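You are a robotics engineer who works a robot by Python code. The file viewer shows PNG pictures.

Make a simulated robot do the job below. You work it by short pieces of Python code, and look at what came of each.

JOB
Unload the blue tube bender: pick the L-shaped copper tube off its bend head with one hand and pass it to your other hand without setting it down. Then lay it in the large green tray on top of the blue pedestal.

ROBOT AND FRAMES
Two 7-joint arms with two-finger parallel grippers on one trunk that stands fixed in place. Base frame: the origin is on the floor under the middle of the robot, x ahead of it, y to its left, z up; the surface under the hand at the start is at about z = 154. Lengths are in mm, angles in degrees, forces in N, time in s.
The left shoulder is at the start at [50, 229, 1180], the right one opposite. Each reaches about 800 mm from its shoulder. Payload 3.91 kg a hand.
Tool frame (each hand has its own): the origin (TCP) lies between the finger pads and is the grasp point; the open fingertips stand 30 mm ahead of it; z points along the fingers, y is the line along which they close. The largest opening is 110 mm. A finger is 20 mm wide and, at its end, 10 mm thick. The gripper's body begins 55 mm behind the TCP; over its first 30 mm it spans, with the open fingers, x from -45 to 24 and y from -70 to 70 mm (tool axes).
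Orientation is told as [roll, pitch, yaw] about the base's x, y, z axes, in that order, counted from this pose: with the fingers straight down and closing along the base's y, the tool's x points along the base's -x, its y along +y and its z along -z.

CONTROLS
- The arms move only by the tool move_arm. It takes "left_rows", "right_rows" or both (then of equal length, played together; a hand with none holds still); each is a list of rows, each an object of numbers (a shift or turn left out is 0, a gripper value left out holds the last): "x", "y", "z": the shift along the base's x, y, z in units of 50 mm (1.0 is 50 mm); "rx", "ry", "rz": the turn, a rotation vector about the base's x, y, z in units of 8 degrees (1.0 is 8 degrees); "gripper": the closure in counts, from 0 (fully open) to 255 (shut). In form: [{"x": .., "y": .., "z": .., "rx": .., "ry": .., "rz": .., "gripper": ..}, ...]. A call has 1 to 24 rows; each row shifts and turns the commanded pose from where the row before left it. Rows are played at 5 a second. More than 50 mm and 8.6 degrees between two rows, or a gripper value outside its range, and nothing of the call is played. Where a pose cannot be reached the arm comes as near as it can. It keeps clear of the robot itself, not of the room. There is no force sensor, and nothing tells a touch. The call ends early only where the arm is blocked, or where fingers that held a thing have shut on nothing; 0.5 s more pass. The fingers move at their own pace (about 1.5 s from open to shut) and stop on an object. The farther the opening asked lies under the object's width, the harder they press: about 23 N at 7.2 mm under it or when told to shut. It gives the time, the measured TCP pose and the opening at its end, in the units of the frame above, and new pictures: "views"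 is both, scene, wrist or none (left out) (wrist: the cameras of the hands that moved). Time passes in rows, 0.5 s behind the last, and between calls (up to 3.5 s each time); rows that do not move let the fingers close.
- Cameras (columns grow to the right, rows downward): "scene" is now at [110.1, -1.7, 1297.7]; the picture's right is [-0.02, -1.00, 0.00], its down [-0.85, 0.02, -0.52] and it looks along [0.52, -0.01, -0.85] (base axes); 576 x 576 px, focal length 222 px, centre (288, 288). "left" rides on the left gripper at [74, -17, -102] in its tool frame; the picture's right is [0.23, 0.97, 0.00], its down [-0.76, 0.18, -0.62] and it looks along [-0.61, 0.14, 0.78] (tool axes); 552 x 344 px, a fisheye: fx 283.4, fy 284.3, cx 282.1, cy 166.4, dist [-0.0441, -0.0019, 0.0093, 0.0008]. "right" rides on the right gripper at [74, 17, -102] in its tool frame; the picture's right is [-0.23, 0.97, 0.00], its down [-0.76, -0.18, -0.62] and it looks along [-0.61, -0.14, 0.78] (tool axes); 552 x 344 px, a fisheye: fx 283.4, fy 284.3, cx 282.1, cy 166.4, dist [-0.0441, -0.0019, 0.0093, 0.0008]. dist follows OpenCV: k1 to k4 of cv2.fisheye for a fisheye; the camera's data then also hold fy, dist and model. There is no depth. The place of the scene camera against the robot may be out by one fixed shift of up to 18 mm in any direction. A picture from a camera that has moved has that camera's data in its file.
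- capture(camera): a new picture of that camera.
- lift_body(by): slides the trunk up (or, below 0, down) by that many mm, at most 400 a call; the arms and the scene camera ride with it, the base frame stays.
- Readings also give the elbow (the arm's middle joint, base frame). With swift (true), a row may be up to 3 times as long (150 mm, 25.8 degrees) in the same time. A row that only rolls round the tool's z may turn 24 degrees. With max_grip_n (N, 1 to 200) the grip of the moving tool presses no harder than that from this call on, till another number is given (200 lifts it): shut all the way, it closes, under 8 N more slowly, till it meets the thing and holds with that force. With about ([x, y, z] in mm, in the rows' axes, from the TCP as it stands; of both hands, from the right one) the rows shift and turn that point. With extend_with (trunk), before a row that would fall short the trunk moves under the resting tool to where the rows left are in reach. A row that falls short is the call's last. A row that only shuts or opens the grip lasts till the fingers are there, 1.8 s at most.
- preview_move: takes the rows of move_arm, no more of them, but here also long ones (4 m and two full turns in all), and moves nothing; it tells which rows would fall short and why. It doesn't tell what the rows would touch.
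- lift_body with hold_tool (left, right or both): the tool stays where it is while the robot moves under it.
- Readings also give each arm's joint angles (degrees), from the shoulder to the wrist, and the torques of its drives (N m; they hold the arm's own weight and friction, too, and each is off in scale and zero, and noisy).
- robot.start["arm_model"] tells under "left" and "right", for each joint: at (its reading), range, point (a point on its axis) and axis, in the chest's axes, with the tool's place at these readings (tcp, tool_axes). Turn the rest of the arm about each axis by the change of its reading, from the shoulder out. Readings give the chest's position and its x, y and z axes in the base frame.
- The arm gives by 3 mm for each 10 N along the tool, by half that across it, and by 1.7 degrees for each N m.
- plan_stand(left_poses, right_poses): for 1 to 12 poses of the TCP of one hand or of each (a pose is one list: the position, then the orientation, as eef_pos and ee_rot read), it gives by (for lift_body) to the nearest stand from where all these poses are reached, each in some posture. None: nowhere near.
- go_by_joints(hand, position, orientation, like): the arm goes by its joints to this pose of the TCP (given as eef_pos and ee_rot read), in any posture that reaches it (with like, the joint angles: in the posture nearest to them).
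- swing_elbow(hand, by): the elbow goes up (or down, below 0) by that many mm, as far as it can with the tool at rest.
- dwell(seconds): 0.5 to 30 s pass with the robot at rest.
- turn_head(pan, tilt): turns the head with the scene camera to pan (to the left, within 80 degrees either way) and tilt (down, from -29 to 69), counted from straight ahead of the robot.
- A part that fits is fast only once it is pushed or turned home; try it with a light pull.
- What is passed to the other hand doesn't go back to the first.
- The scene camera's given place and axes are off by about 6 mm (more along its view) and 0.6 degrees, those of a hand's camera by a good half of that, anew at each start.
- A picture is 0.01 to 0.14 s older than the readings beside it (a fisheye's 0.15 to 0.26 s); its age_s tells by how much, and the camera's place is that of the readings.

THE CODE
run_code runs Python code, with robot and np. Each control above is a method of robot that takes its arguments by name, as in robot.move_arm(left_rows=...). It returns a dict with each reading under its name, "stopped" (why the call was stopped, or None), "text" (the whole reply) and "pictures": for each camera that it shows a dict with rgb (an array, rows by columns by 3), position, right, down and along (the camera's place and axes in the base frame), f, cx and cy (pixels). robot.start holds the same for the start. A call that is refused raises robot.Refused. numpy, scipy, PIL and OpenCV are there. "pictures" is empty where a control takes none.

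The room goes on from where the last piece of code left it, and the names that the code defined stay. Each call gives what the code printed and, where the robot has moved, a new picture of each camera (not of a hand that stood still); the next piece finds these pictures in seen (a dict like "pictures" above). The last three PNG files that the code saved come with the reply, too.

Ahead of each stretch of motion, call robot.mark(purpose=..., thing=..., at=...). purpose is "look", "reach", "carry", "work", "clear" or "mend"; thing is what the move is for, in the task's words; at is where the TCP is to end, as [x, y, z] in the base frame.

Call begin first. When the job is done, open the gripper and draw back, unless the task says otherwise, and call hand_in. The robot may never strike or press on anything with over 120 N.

Request:
begin()

```text
The code runs in /workdir/runs/start0.
time_s: 0.0
left_eef_pos: [429.1, 135.2, 1129.9]
left_ee_rot: [0.0, 0.0, 0.1]
left_gripper_width: 109.9
left_joint angles: [115.1, 36.4, -96.4, 101.9, 111.5, -94.3, 65.3]
left_joint torques: [7.67, -1.15, 4.05, -1.75, -0.05, 0.02, 0.03]
left_elbow: [285.1, 396.8, 1290.1]
right_eef_pos: [423.5, -227.4, 1155.4]
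right_ee_rot: [0.0, 0.0, -0.1]
right_gripper_width: 110.0
right_joint angles: [96.8, 48.4, -67.8, 103.8, -78.2, 115.2, -121.0]
right_joint torques: [11.84, 0.01, 6.33, -1.14, 0.09, 0.04, -0.17]
right_elbow: [266.4, -450.1, 1214.8]
trunk travel left (down, up): [-400.0, 103.0]
chest position: [-0.2, -0.5, 1181.1]
chest axes: [[1.0, 0.0, 0.0], [0.0, 1.0, 0.0], [0.0, 0.0, 1.0]]
head pan, tilt: [-1.2, 58.5]
at 0 s; pictures: scene, right, left
```

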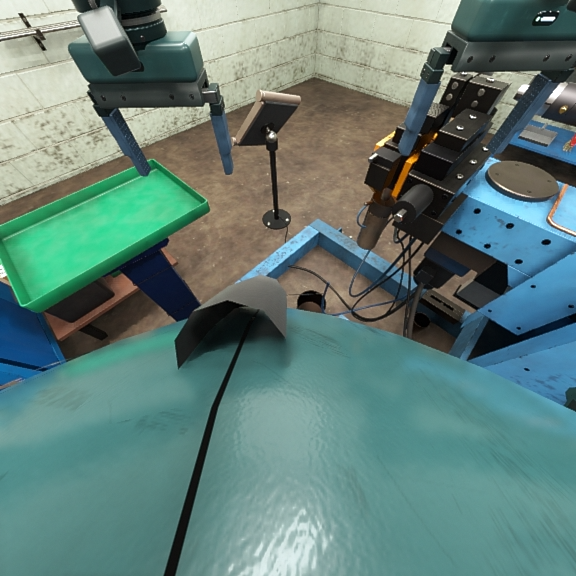

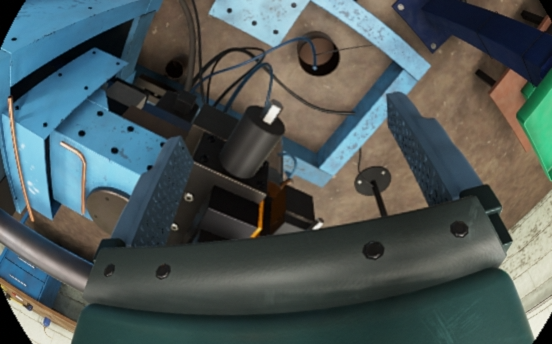

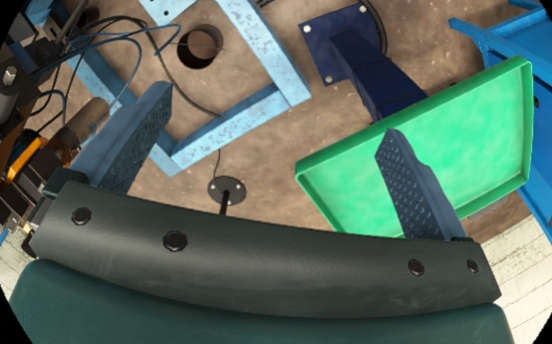

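```python
from PIL import Image
import json
s=robot.start
print(s.keys())
print(s['arm_model'])
for k,p in s['pictures'].items():
    print(k,{a:(b if a!='rgb' else b.shape) for a,b in p.items()})
def save(p,name,scale=2,box=None):
    im=Image.fromarray(p['rgb'] if isinstance(p,dict) else p)
    if box: im=im.crop(box)
    im=im.resize((int(im.width*scale),int(im.height*scale)),Image.LANCZOS)
    im.save(name)
save(s['pictures']['scene'],'a.png',2)
save(s['pictures']['right'],'b.png',4,(0,40,276,300))
```

```text
dict_keys(['stopped', 'text', 'time_s', 'left_eef_pos', 'left_ee_rot', 'left_gripper_width', 'left_joint angles', 'left_joint torques', 'left_elbow', 'right_eef_pos', 'right_ee_rot', 'right_gripper_width', 'right_joint angles', 'right_joint torques', 'right_elbow', 'trunk travel left (down, up)', 'chest position', 'chest axes', 'head pan, tilt', 'pictures', 'arm_model'])
{'left': {'at': [115.14, 36.4, -96.41, 101.94, 111.48, -94.31, 65.31], 'range': [[-66.0, 170.0], [-23.0, 147.0], [-147.0, 147.0], [2.0, 144.0], [-164.0, 164.0], [-115.0, 115.0], [-172.0, 172.0]], 'point': [[50.0, 164.6, 0.0], [50.0, 229.0, 0.0], [117.8, 284.2, 31.8], [287.5, 397.0, 109.0], [344.3, 318.4, 123.6], [429.6, 133.7, 139.0], [429.6, 133.7, 84.0]], 'axis': [[0.0, -1.0, 0.0], [-0.4249, 0.0, 0.9053], [-0.7286, -0.5935, -0.3419], [0.3622, 0.0899, -0.9278], [-0.418, 0.9053, -0.0755], [-0.9079, -0.4193, -0.0004], [-0.0006, 0.0002, 1.0]], 'slides': [False, False, False, False, False, False, False], 'tcp': [429.7, 133.7, -51.0], 'tool_axes': [[-1.0, -0.0016, -0.0006], [-0.0016, 1.0, -0.0002], [0.0006, -0.0002, -1.0]]}, 'right': {'at': [96.81, 48.41, -67.79, 103.76, -78.17, 115.16, -121.02], 'range': [[-66.0, 170.0], [-23.0, 147.0], [-147.0, 147.0], [2.0, 144.0], [-164.0, 164.0], [-115.0, 115.0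], [-172.0, 172.0]], 'point': [[50.0, -164.6, 0.0], [50.0, -229.0, 0.0], [111.3, -298.6, 7.3], [267.2, -448.5, 33.6], [327.9, -385.8, 78.1], [423.3, -227.7, 164.9], [423.3, -227.7, 109.9]], 'axis': [[0.0, -1.0, 0.0], [0.1186, 0.0, -0.9929], [0.6592, -0.7479, 0.0787], [-0.3905, -0.2509, 0.8858], [0.4675, 0.7748, 0.4255], [-0.8563, 0.5165, 0.0003], [0.0, 0.0005, -1.0]], 'slides': [False, False, False, False, False, False, False], 'tcp': [423.3, -227.6, -25.1], 'tool_axes': [[-1.0, 0.0014, 0.0], [0.0014, 1.0, 0.0005], [0.0, 0.0005, -1.0]]}}
scene {'position': array([ 110.1,   -1.7, 1297.7]), 'right': array([-0.0214, -0.9998,  0.    ]), 'down': array([-0.852 ,  0.0183, -0.5232]), 'along': array([ 0.523 , -0.0112, -0.8522]), 'f': 222.4, 'cx': 288.0, 'cy': 288.0, 'age_s': 0.126, 'rgb': (576, 576, 3)}
right {'position': array([ 350. , -208.9, 1256.8]), 'right': array([0.2269, 0.9739, 0.0018]), 'down': array([ 0.7613, -0.1785,  0.6233]), 'along': array([ 0.6074, -0.1401, -0.7819]), 'f': 283.4, 'cx': 282.1, 'cy': 166.4, 'fy': 284.3, 'dist': array([-0.0441, -0.0019,  0.0093,  0.0008]), 'model': 'fisheye', 'age_s': 0.22, 'rgb': (344, 552, 3)}
left {'position': array([ 355.6,  117. , 1231.9]), 'right': array([-0.2286,  0.9736,  0.0014]), 'down': array([0.761 , 0.1778, 0.624 ]), 'along': array([ 0.6072,  0.1437, -0.7814]), 'f': 283.4, 'cx': 282.1, 'cy': 166.4, 'fy': 284.3, 'dist': array([-0.0441, -0.0019,  0.0093,  0.0008]), 'model': 'fisheye', 'age_s': 0.212, 'rgb': (344, 552, 3)}
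at 0 s; pictures: a.png, b.png
```

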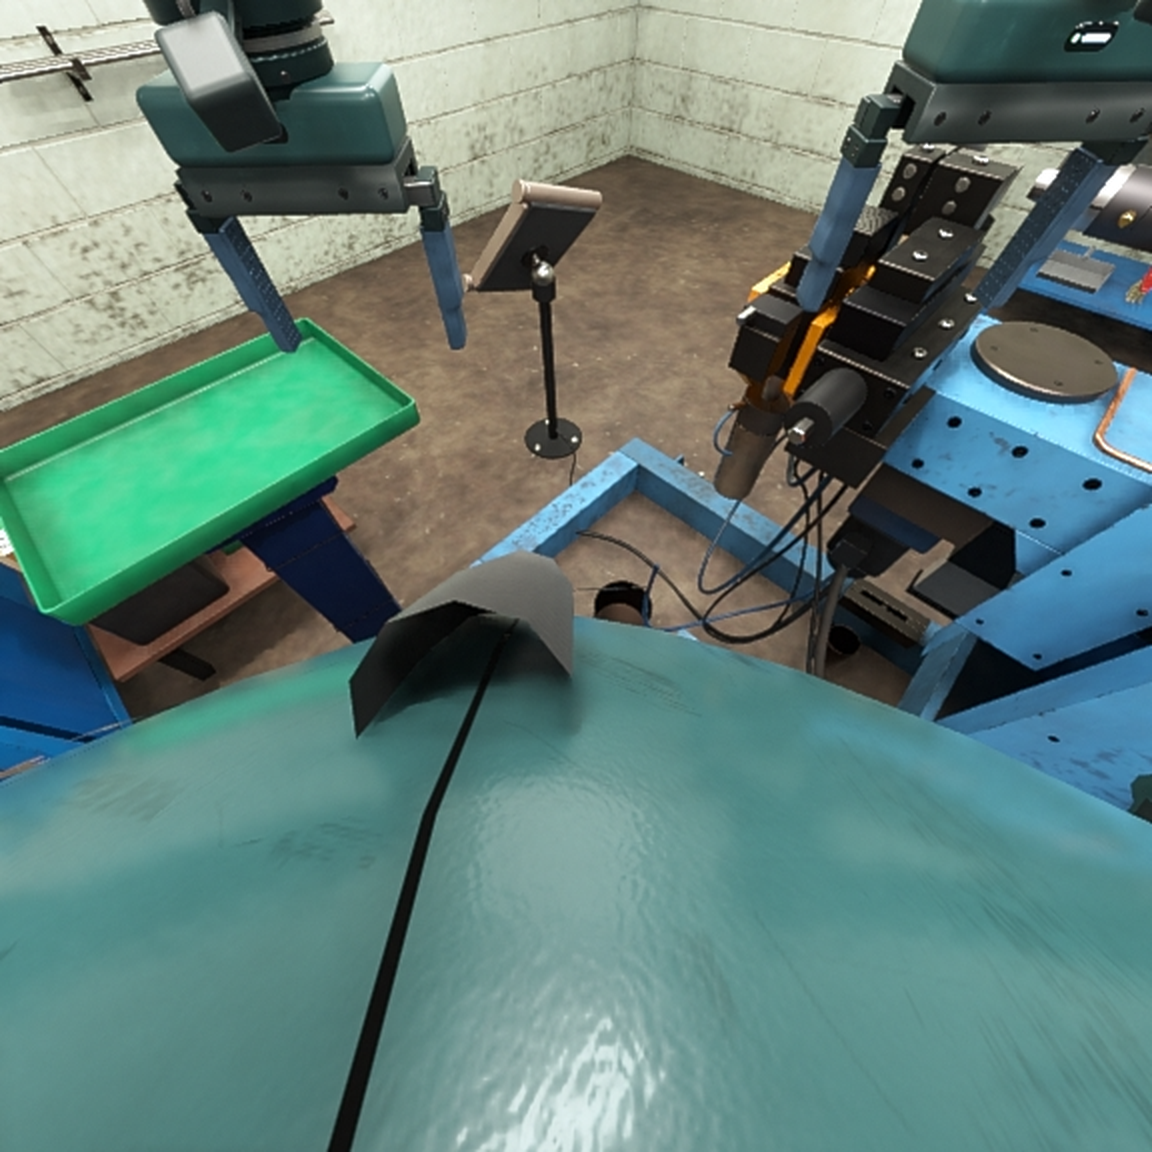

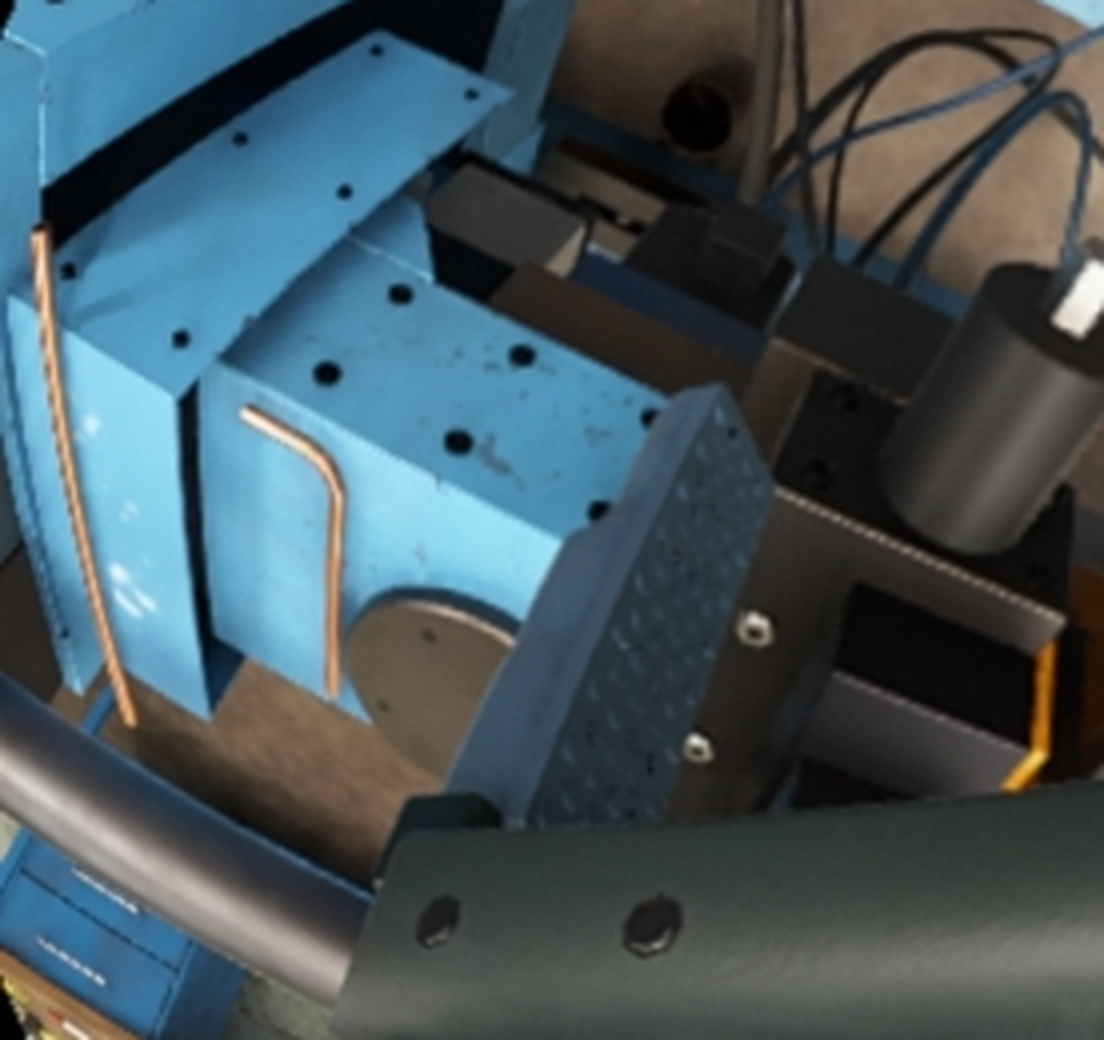

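```python
P0=s['pictures']
robot.mark(purpose="look",thing="L-shaped copper tube on the bend head",at=list(s['right_eef_pos']))
r=robot.turn_head(pan=-50,tilt=35)
print(r['text'])
P1=r['pictures']['scene']
print({a:(b if a!='rgb' else b.shape) for a,b in P1.items()})
save(P1,'a.png',2)
```

```text
time_s: 1.6
left_eef_pos: [429.1, 135.2, 1129.9]
left_ee_rot: [0.0, 0.0, 0.1]
left_gripper_width: 109.9
left_joint angles: [115.1, 36.4, -96.4, 101.9, 111.5, -94.3, 65.3]
left_joint torques: [7.62, -1.7, 3.75, -1.98, -0.01, 0.04, 0.04]
left_elbow: [285.1, 396.8, 1290.1]
right_eef_pos: [423.5, -227.4, 1155.4]
right_ee_rot: [0.0, 0.0, -0.1]
right_gripper_width: 110.0
right_joint angles: [96.8, 48.4, -67.8, 103.8, -78.2, 115.2, -121.0]
right_joint torques: [12.62, -0.07, 6.07, -1.05, 0.1, 0.09, -0.09]
right_elbow: [266.4, -450.1, 1214.8]
trunk travel left (down, up): [-400.0, 103.0]
chest position: [-0.2, -0.5, 1181.1]
chest axes: [[1.0, 0.0, 0.0], [0.0, 1.0, 0.0], [0.0, 0.0, 1.0]]
head pan, tilt: [-50.0, 34.9]
{'position': array([  98.4,  -82.5, 1337. ]), 'right': array([-0.7663, -0.6424,  0.    ]), 'down': array([-0.3678,  0.4387, -0.8199]), 'along': array([ 0.5268, -0.6284, -0.5725]), 'f': 222.4, 'cx': 288.0, 'cy': 288.0, 'age_s': 0.13, 'rgb': (576, 576, 3)}
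at 2 s; pictures: scene, a.png
```

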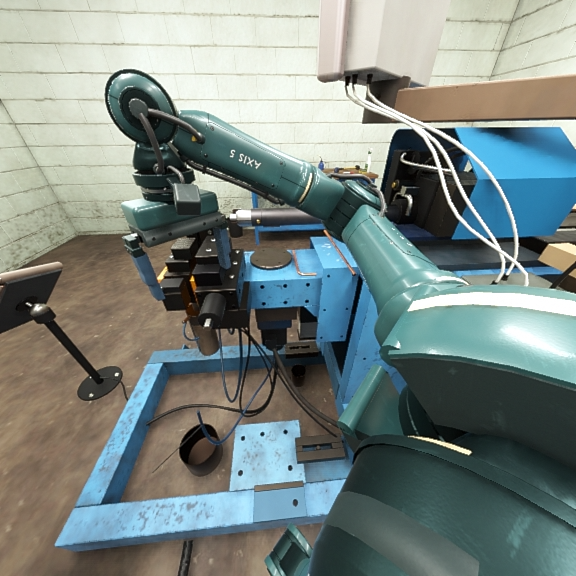

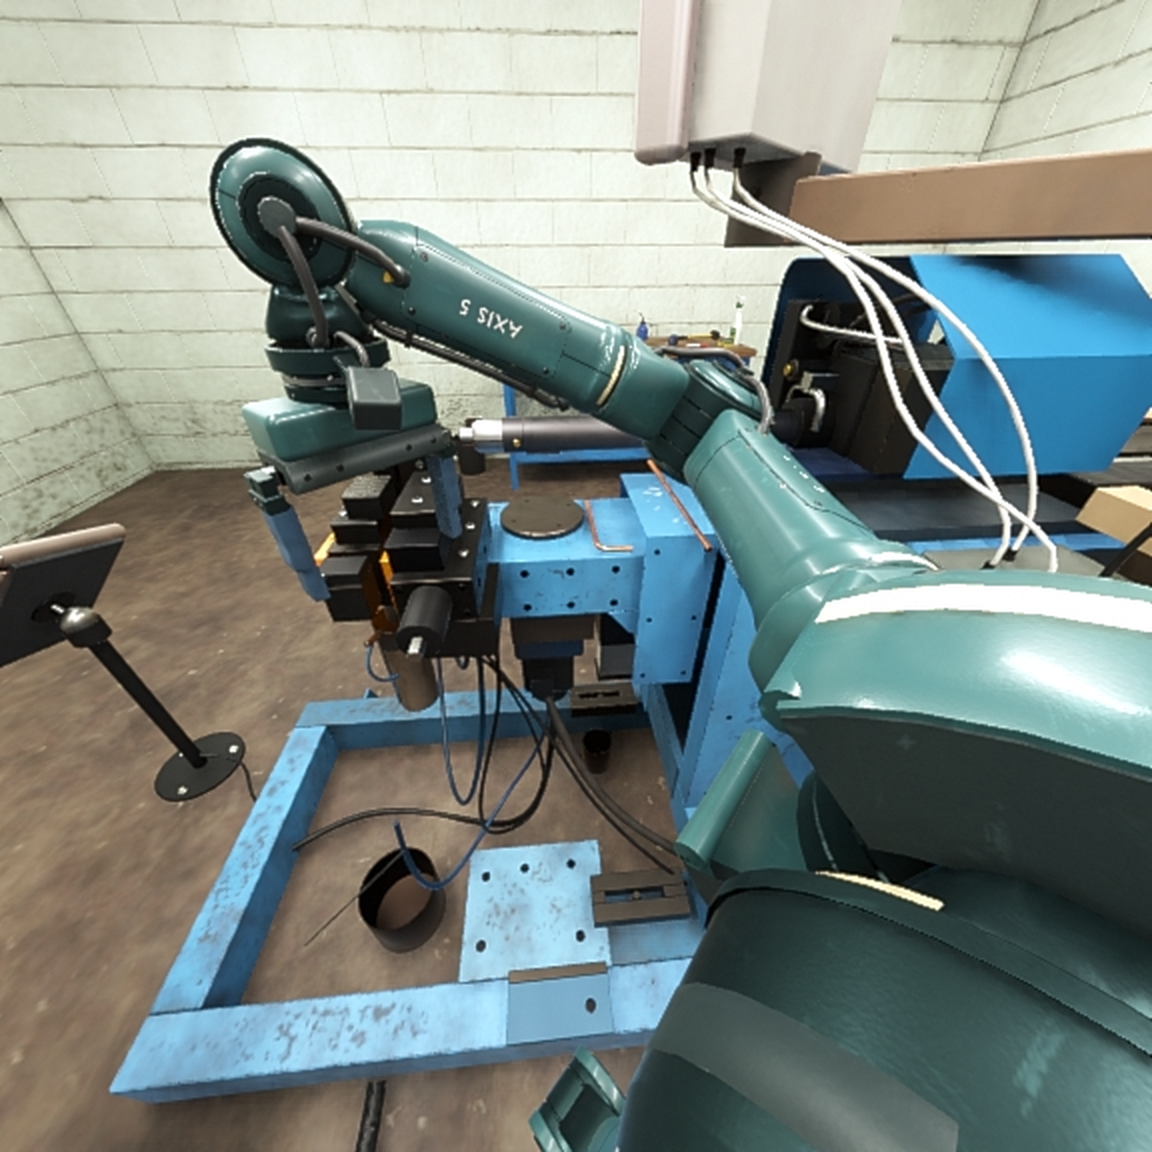

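```python
import cv2
from PIL import ImageDraw
def crop(p,name,box,scale,step=10):
    im=Image.fromarray(p['rgb']).crop(box)
    im=im.resize((int(im.width*scale),int(im.height*scale)),Image.BICUBIC)
    d=ImageDraw.Draw(im)
    for x in range((box[0]//step+1)*step,box[2],step):
        X=(x+0.5-box[0])*scale
        d.line([(X,0),(X,8)],fill=(255,255,0)); d.text((X+2,8),str(x),fill=(255,255,0))
    for y in range((box[1]//step+1)*step,box[3],step):
        Y=(y+0.5-box[1])*scale
        d.line([(0,Y),(8,Y)],fill=(255,255,0)); d.text((10,Y-5),str(y),fill=(255,255,0))
    im.save(name)
crop(P1,'a.png',(235,215,375,325),8)
crop(P0['scene'],'b.png',(456,140,576,290),8)
crop(P0['right'],'c.png',(20,100,170,240),7)
```

```text
at 2 s; pictures: a.png, b.png, c.png
```

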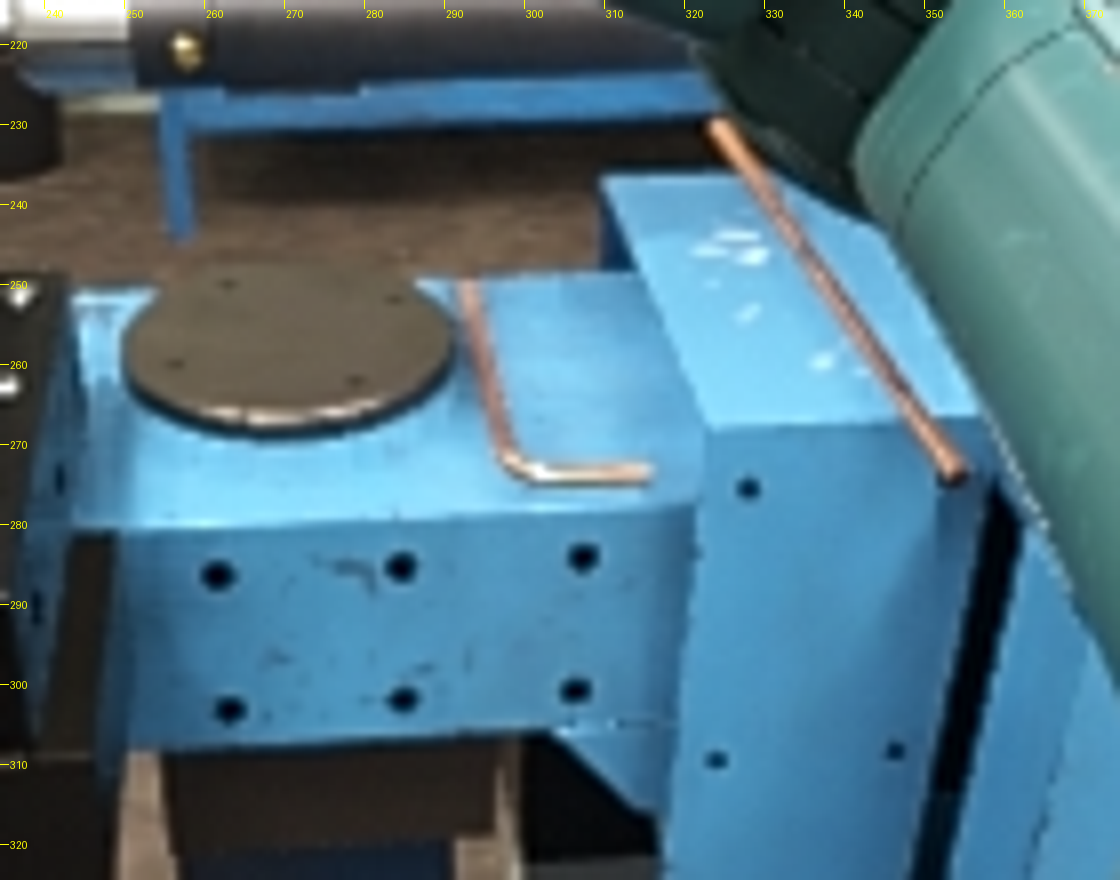

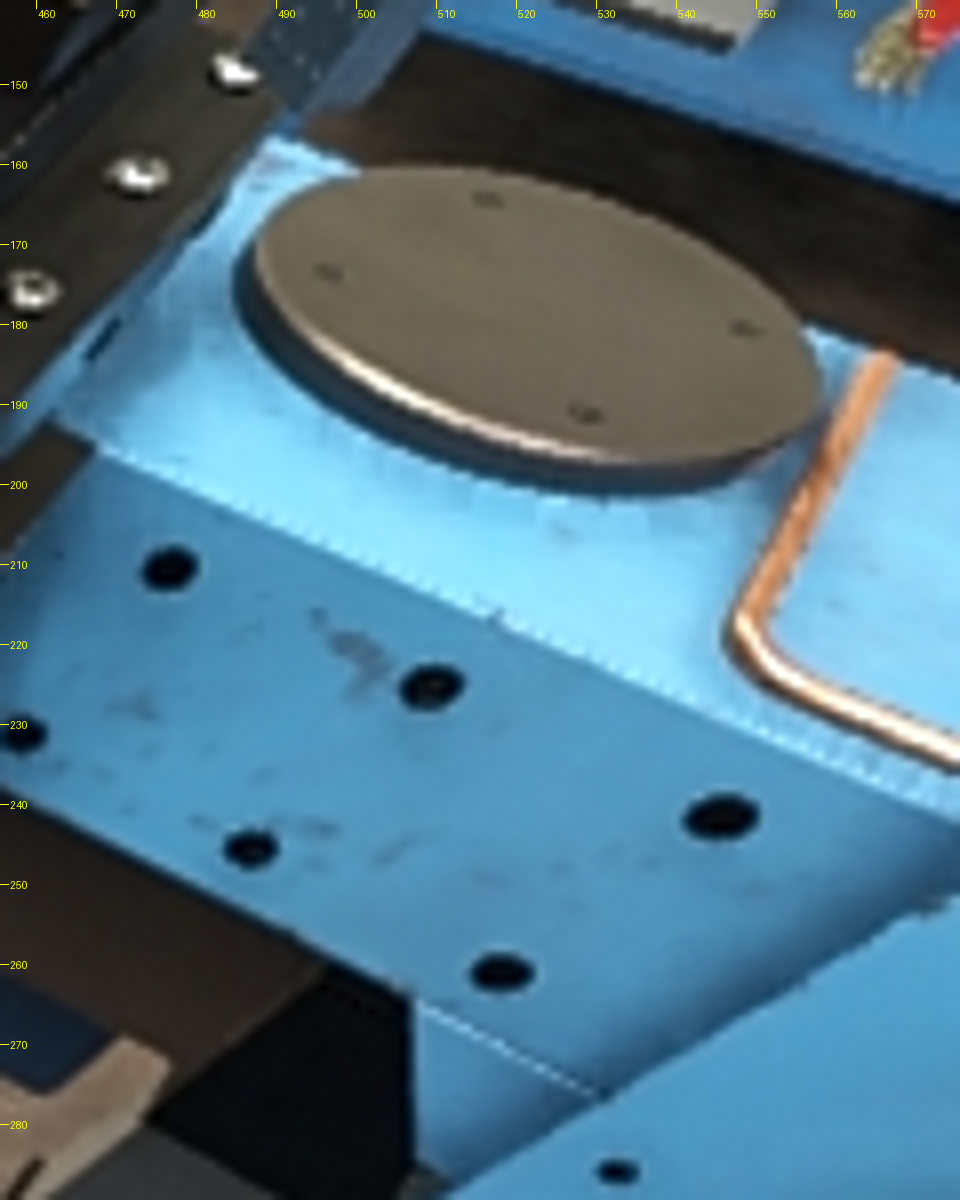

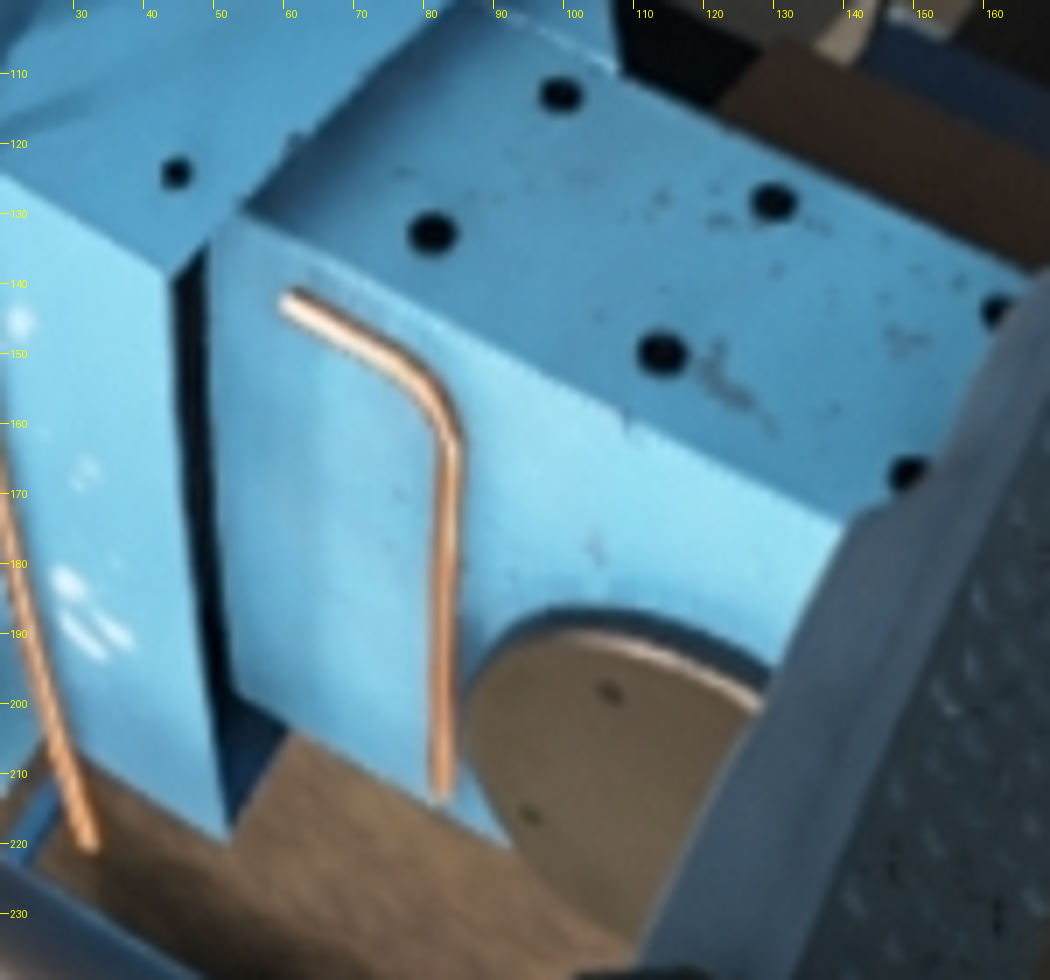

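```python
np.set_printoptions(precision=1,suppress=True,linewidth=160)
def ray(p,u,v):
    if p.get('model')=='fisheye':
        K=np.array([[p['f'],0,p['cx']],[0,p['fy'],p['cy']],[0,0,1.]])
        xd=(u-p['cx'])/p['f']; yd=(v-p['cy'])/p['fy']
        td=np.hypot(xd,yd); k=p['dist']; t=td
        for _ in range(30):
            f=t*(1+k[0]*t**2+k[1]*t**4+k[2]*t**6+k[3]*t**8)-td
            df=1+3*k[0]*t**2+5*k[1]*t**4+7*k[2]*t**6+9*k[3]*t**8
            t-=f/df
        c=np.array([xd/max(td,1e-9)*np.sin(t),yd/max(td,1e-9)*np.sin(t),np.cos(t)])
    else:
        c=np.array([(u-p['cx'])/p['f'],(v-p['cy'])/p['f'],1.])
    d=c[0]*p['right']+c[1]*p['down']+c[2]*p['along']
    return np.array(p['position'],float),d/np.linalg.norm(d)
def proj(p,X):
    d=np.array(X,float)-p['position']
    c=np.array([d@p['right'],d@p['down'],d@p['along']])
    if p.get('model')=='fisheye':
        r=np.hypot(c[0],c[1]); t=np.arctan2(r,c[2]); k=p['dist']
        td=t*(1+k[0]*t**2+k[1]*t**4+k[2]*t**6+k[3]*t**8)
        return np.array([p['cx']+p['f']*td*c[0]/max(r,1e-9),p['cy']+p['fy']*td*c[1]/max(r,1e-9)])
    return np.array([p['cx']+p['f']*c[0]/c[2],p['cy']+p['f']*c[1]/c[2]])
def tri(obs):
    A=np.zeros((3,3));b=np.zeros(3)
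    for p,uv in obs:
        o,d=ray(p,*uv); M=np.eye(3)-np.outer(d,d); A+=M;b+=M@o
    X=np.linalg.solve(A,b)
    return X,[ (proj(p,X)-np.array(uv)) for p,uv in obs]
def onz(p,uv,z):
    o,d=ray(p,*uv); return o+d*(z-o[2])/d[2]
S0=P0['scene'];R0=P0['right'];L0=P0['left']
pts={
'hole1':[(P1,(307.4,284.1)),(S0,(545.7,241.6)),(R0,(81.3,132.9))],
'hole2':[(P1,(284.7,285.3)),(S0,(509.5,225.4)),(R0,(114.1,150.2))],
'hole3':[(P1,(306.5,300.8)),(S0,(518.2,261.1)),(R0,(99.7,113.1))],
'hole4':[(P1,(285,301.9)),(S0,(486.8,245.6)),(R0,(130.1,128.5))],
'hole5':[(P1,(328.1,275.5)),(R0,(44.8,124.2))],
'dischole1':[(P1,(279,262.1)),(S0,(528.8,191.1)),(R0,(106.6,198.4))],
'dischole2':[(P1,(283.8,251.8)),(S0,(548.6,180.5)),(R0,(95.3,216))],
'longend':[(P1,(292.8,249.8)),(S0,(565.5,184)),(R0,(82.6,213.3))],
'shortend':[(P1,(315.8,273.6)),(R0,(60,142.3))],
'boxcorner':[(P1,(322.8,268.2)),(R0,(43.8,139.5))],
'boxcornerfar':[(P1,(309.6,236.5)),(R0,(52.3,220))],
'straight_far':[(P1,(324,229.8)),(R0,(32.3,221))],
'straight_near':[(P1,(354.3,273.8)),(R0,(9.5,97))],
}
for k,o in pts.items():
    X,e=tri(o); print(k,X,np.array(e).ravel())
```

```text
hole1 [ 468.1 -622.1  898.7] [-1.5  0.1 -2.7  1.6 -3.9  1. ]
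hole2 [ 520.5 -560.5  903.3] [-1.4  0.  -1.9  1.3 -3.7  0.5]
hole3 [ 467.  -620.3  825.9] [-1.5  0.  -2.1  1.3 -3.7  0.5]
hole4 [ 520.1 -560.   830.5] [-1.5 -0.  -1.3  1.  -3.3  0.2]
hole5 [ 415.1 -673.1  925.8] [-0.8  1.5 -2.3  1.6]
dischole1 [ 589.5 -607.8  949.2] [-1.7  0.4 -1.9  1.8 -4.   1.2]
dischole2 [ 630.7 -682.4  949.2] [-1.5  0.5 -2.5  2.  -3.9  1.6]
longend [ 627.7 -734.7  939.6] [-1.6  0.6 -2.7  2.3 -3.9  1.9]
shortend [ 464.4 -671.7  915.6] [-0.7  1.2 -2.   1.4]
boxcorner [ 434.4 -665.8  951.2] [-0.7  1.4 -2.2  1.7]
boxcornerfar [ 626.8 -857.6  952.9] [-0.6  2.  -2.1  2.4]
straight_far [ 619.  -964.1  955.8] [-0.4  1.7 -1.6  2.2]
straight_near [ 329.2 -687.   959.9] [-0.7  1.5 -2.3  1.7]
at 2 s; pictures: none, as the robot has not moved
```

```python
crop(S0,'a.png',(0,130,340,350),4,20)
crop(L0,'b.png',(140,0,552,260),3.5,20)
crop(R0,'c.png',(200,0,552,230),4,20)
```

```text
at 2 s; pictures: a.png, b.png, c.png
```

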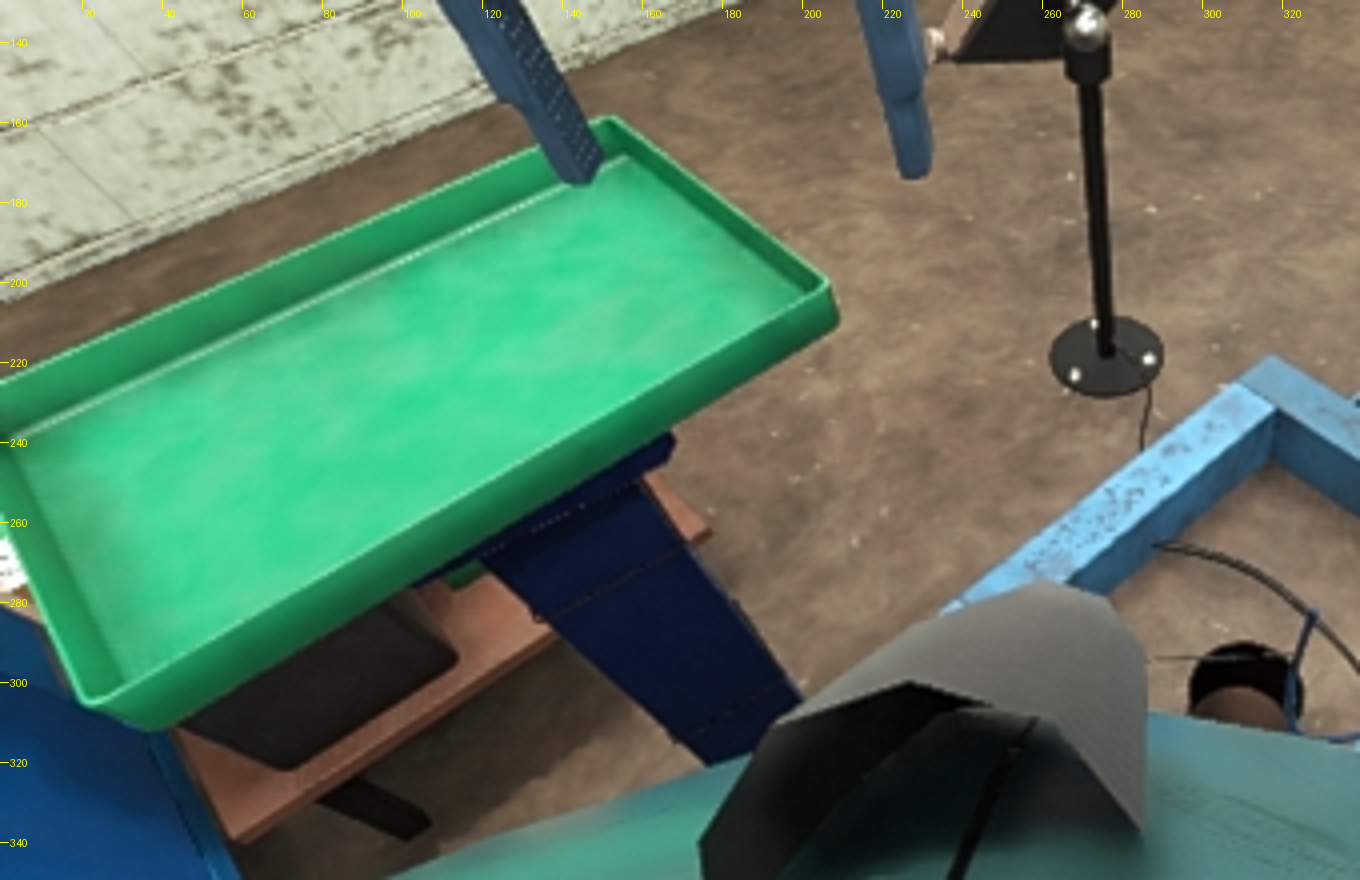

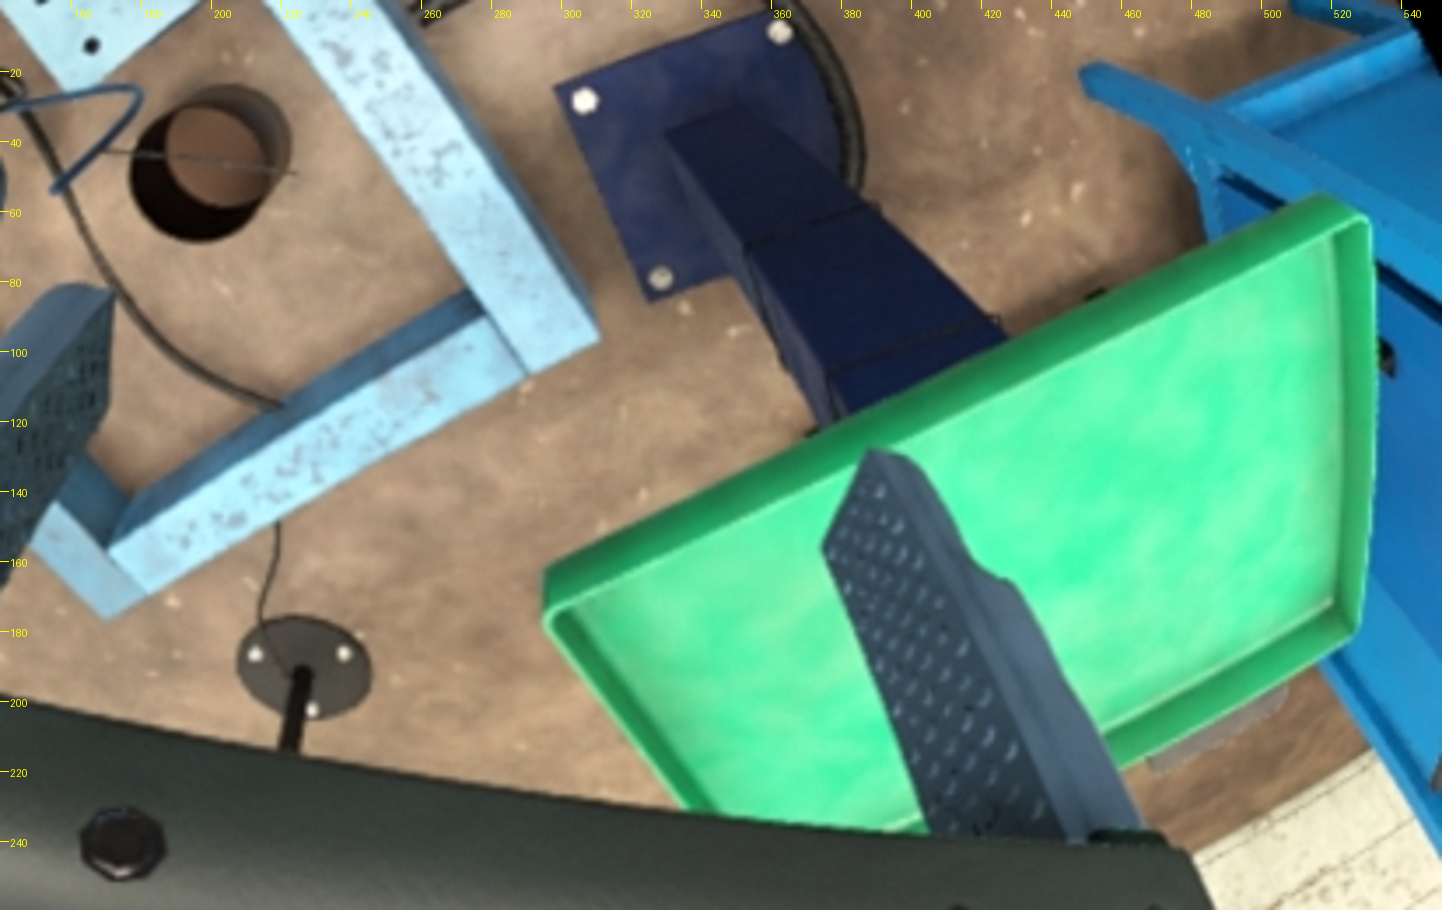

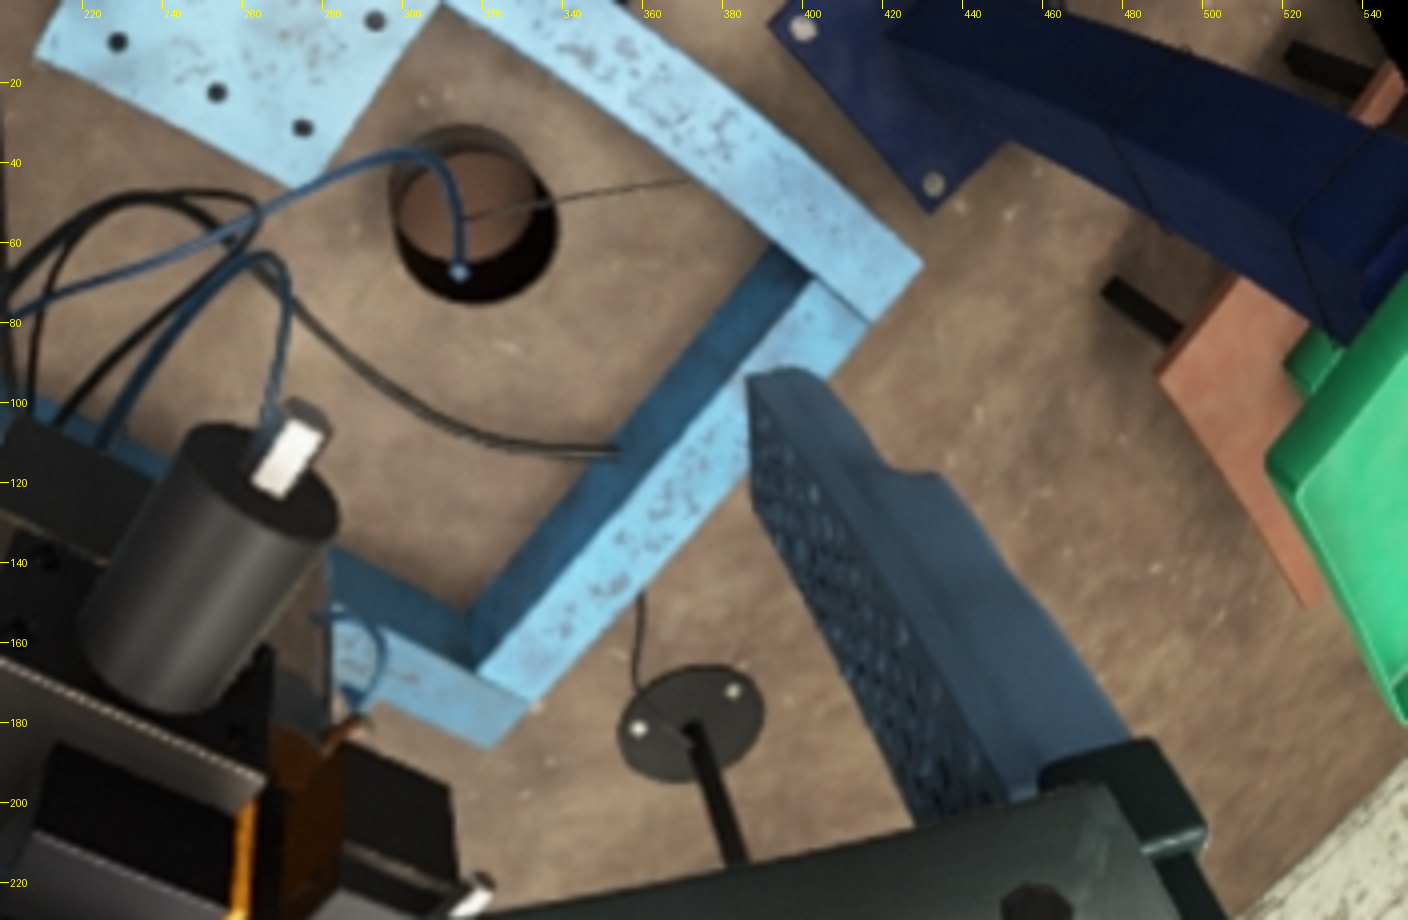

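```python
crop(P1,'a.png',(40,330,360,570),4,20)
crop(P1,'b.png',(100,180,280,360),6,20)
crop(S0,'c.png',(340,20,576,260),5,20)
for nm,p,X in [('Lf1',S0,[429.1,135.2+55,1099.9]),('Lf2',S0,[429.1,135.2-60,1099.9]),('Rf1',S0,[423.5,-227.4+60,1125.4]),('Rf2',S0,[423.5,-227.4-55,1125.4]),('Rf1',P1,[423.5,-227.4+60,1125.4]),('Rf2',P1,[423.5,-227.4-55,1125.4])]:
    print(nm,proj(p,X))
```

```text
Lf1 [155.4 178. ]
Lf2 [232.3 177.1]
Rf1 [401.1 160. ]
Rf2 [482.1 159. ]
Rf1 [162.8 298.7]
Rf2 [223.8 270. ]
at 2 s; pictures: a.png, b.png, c.png
```

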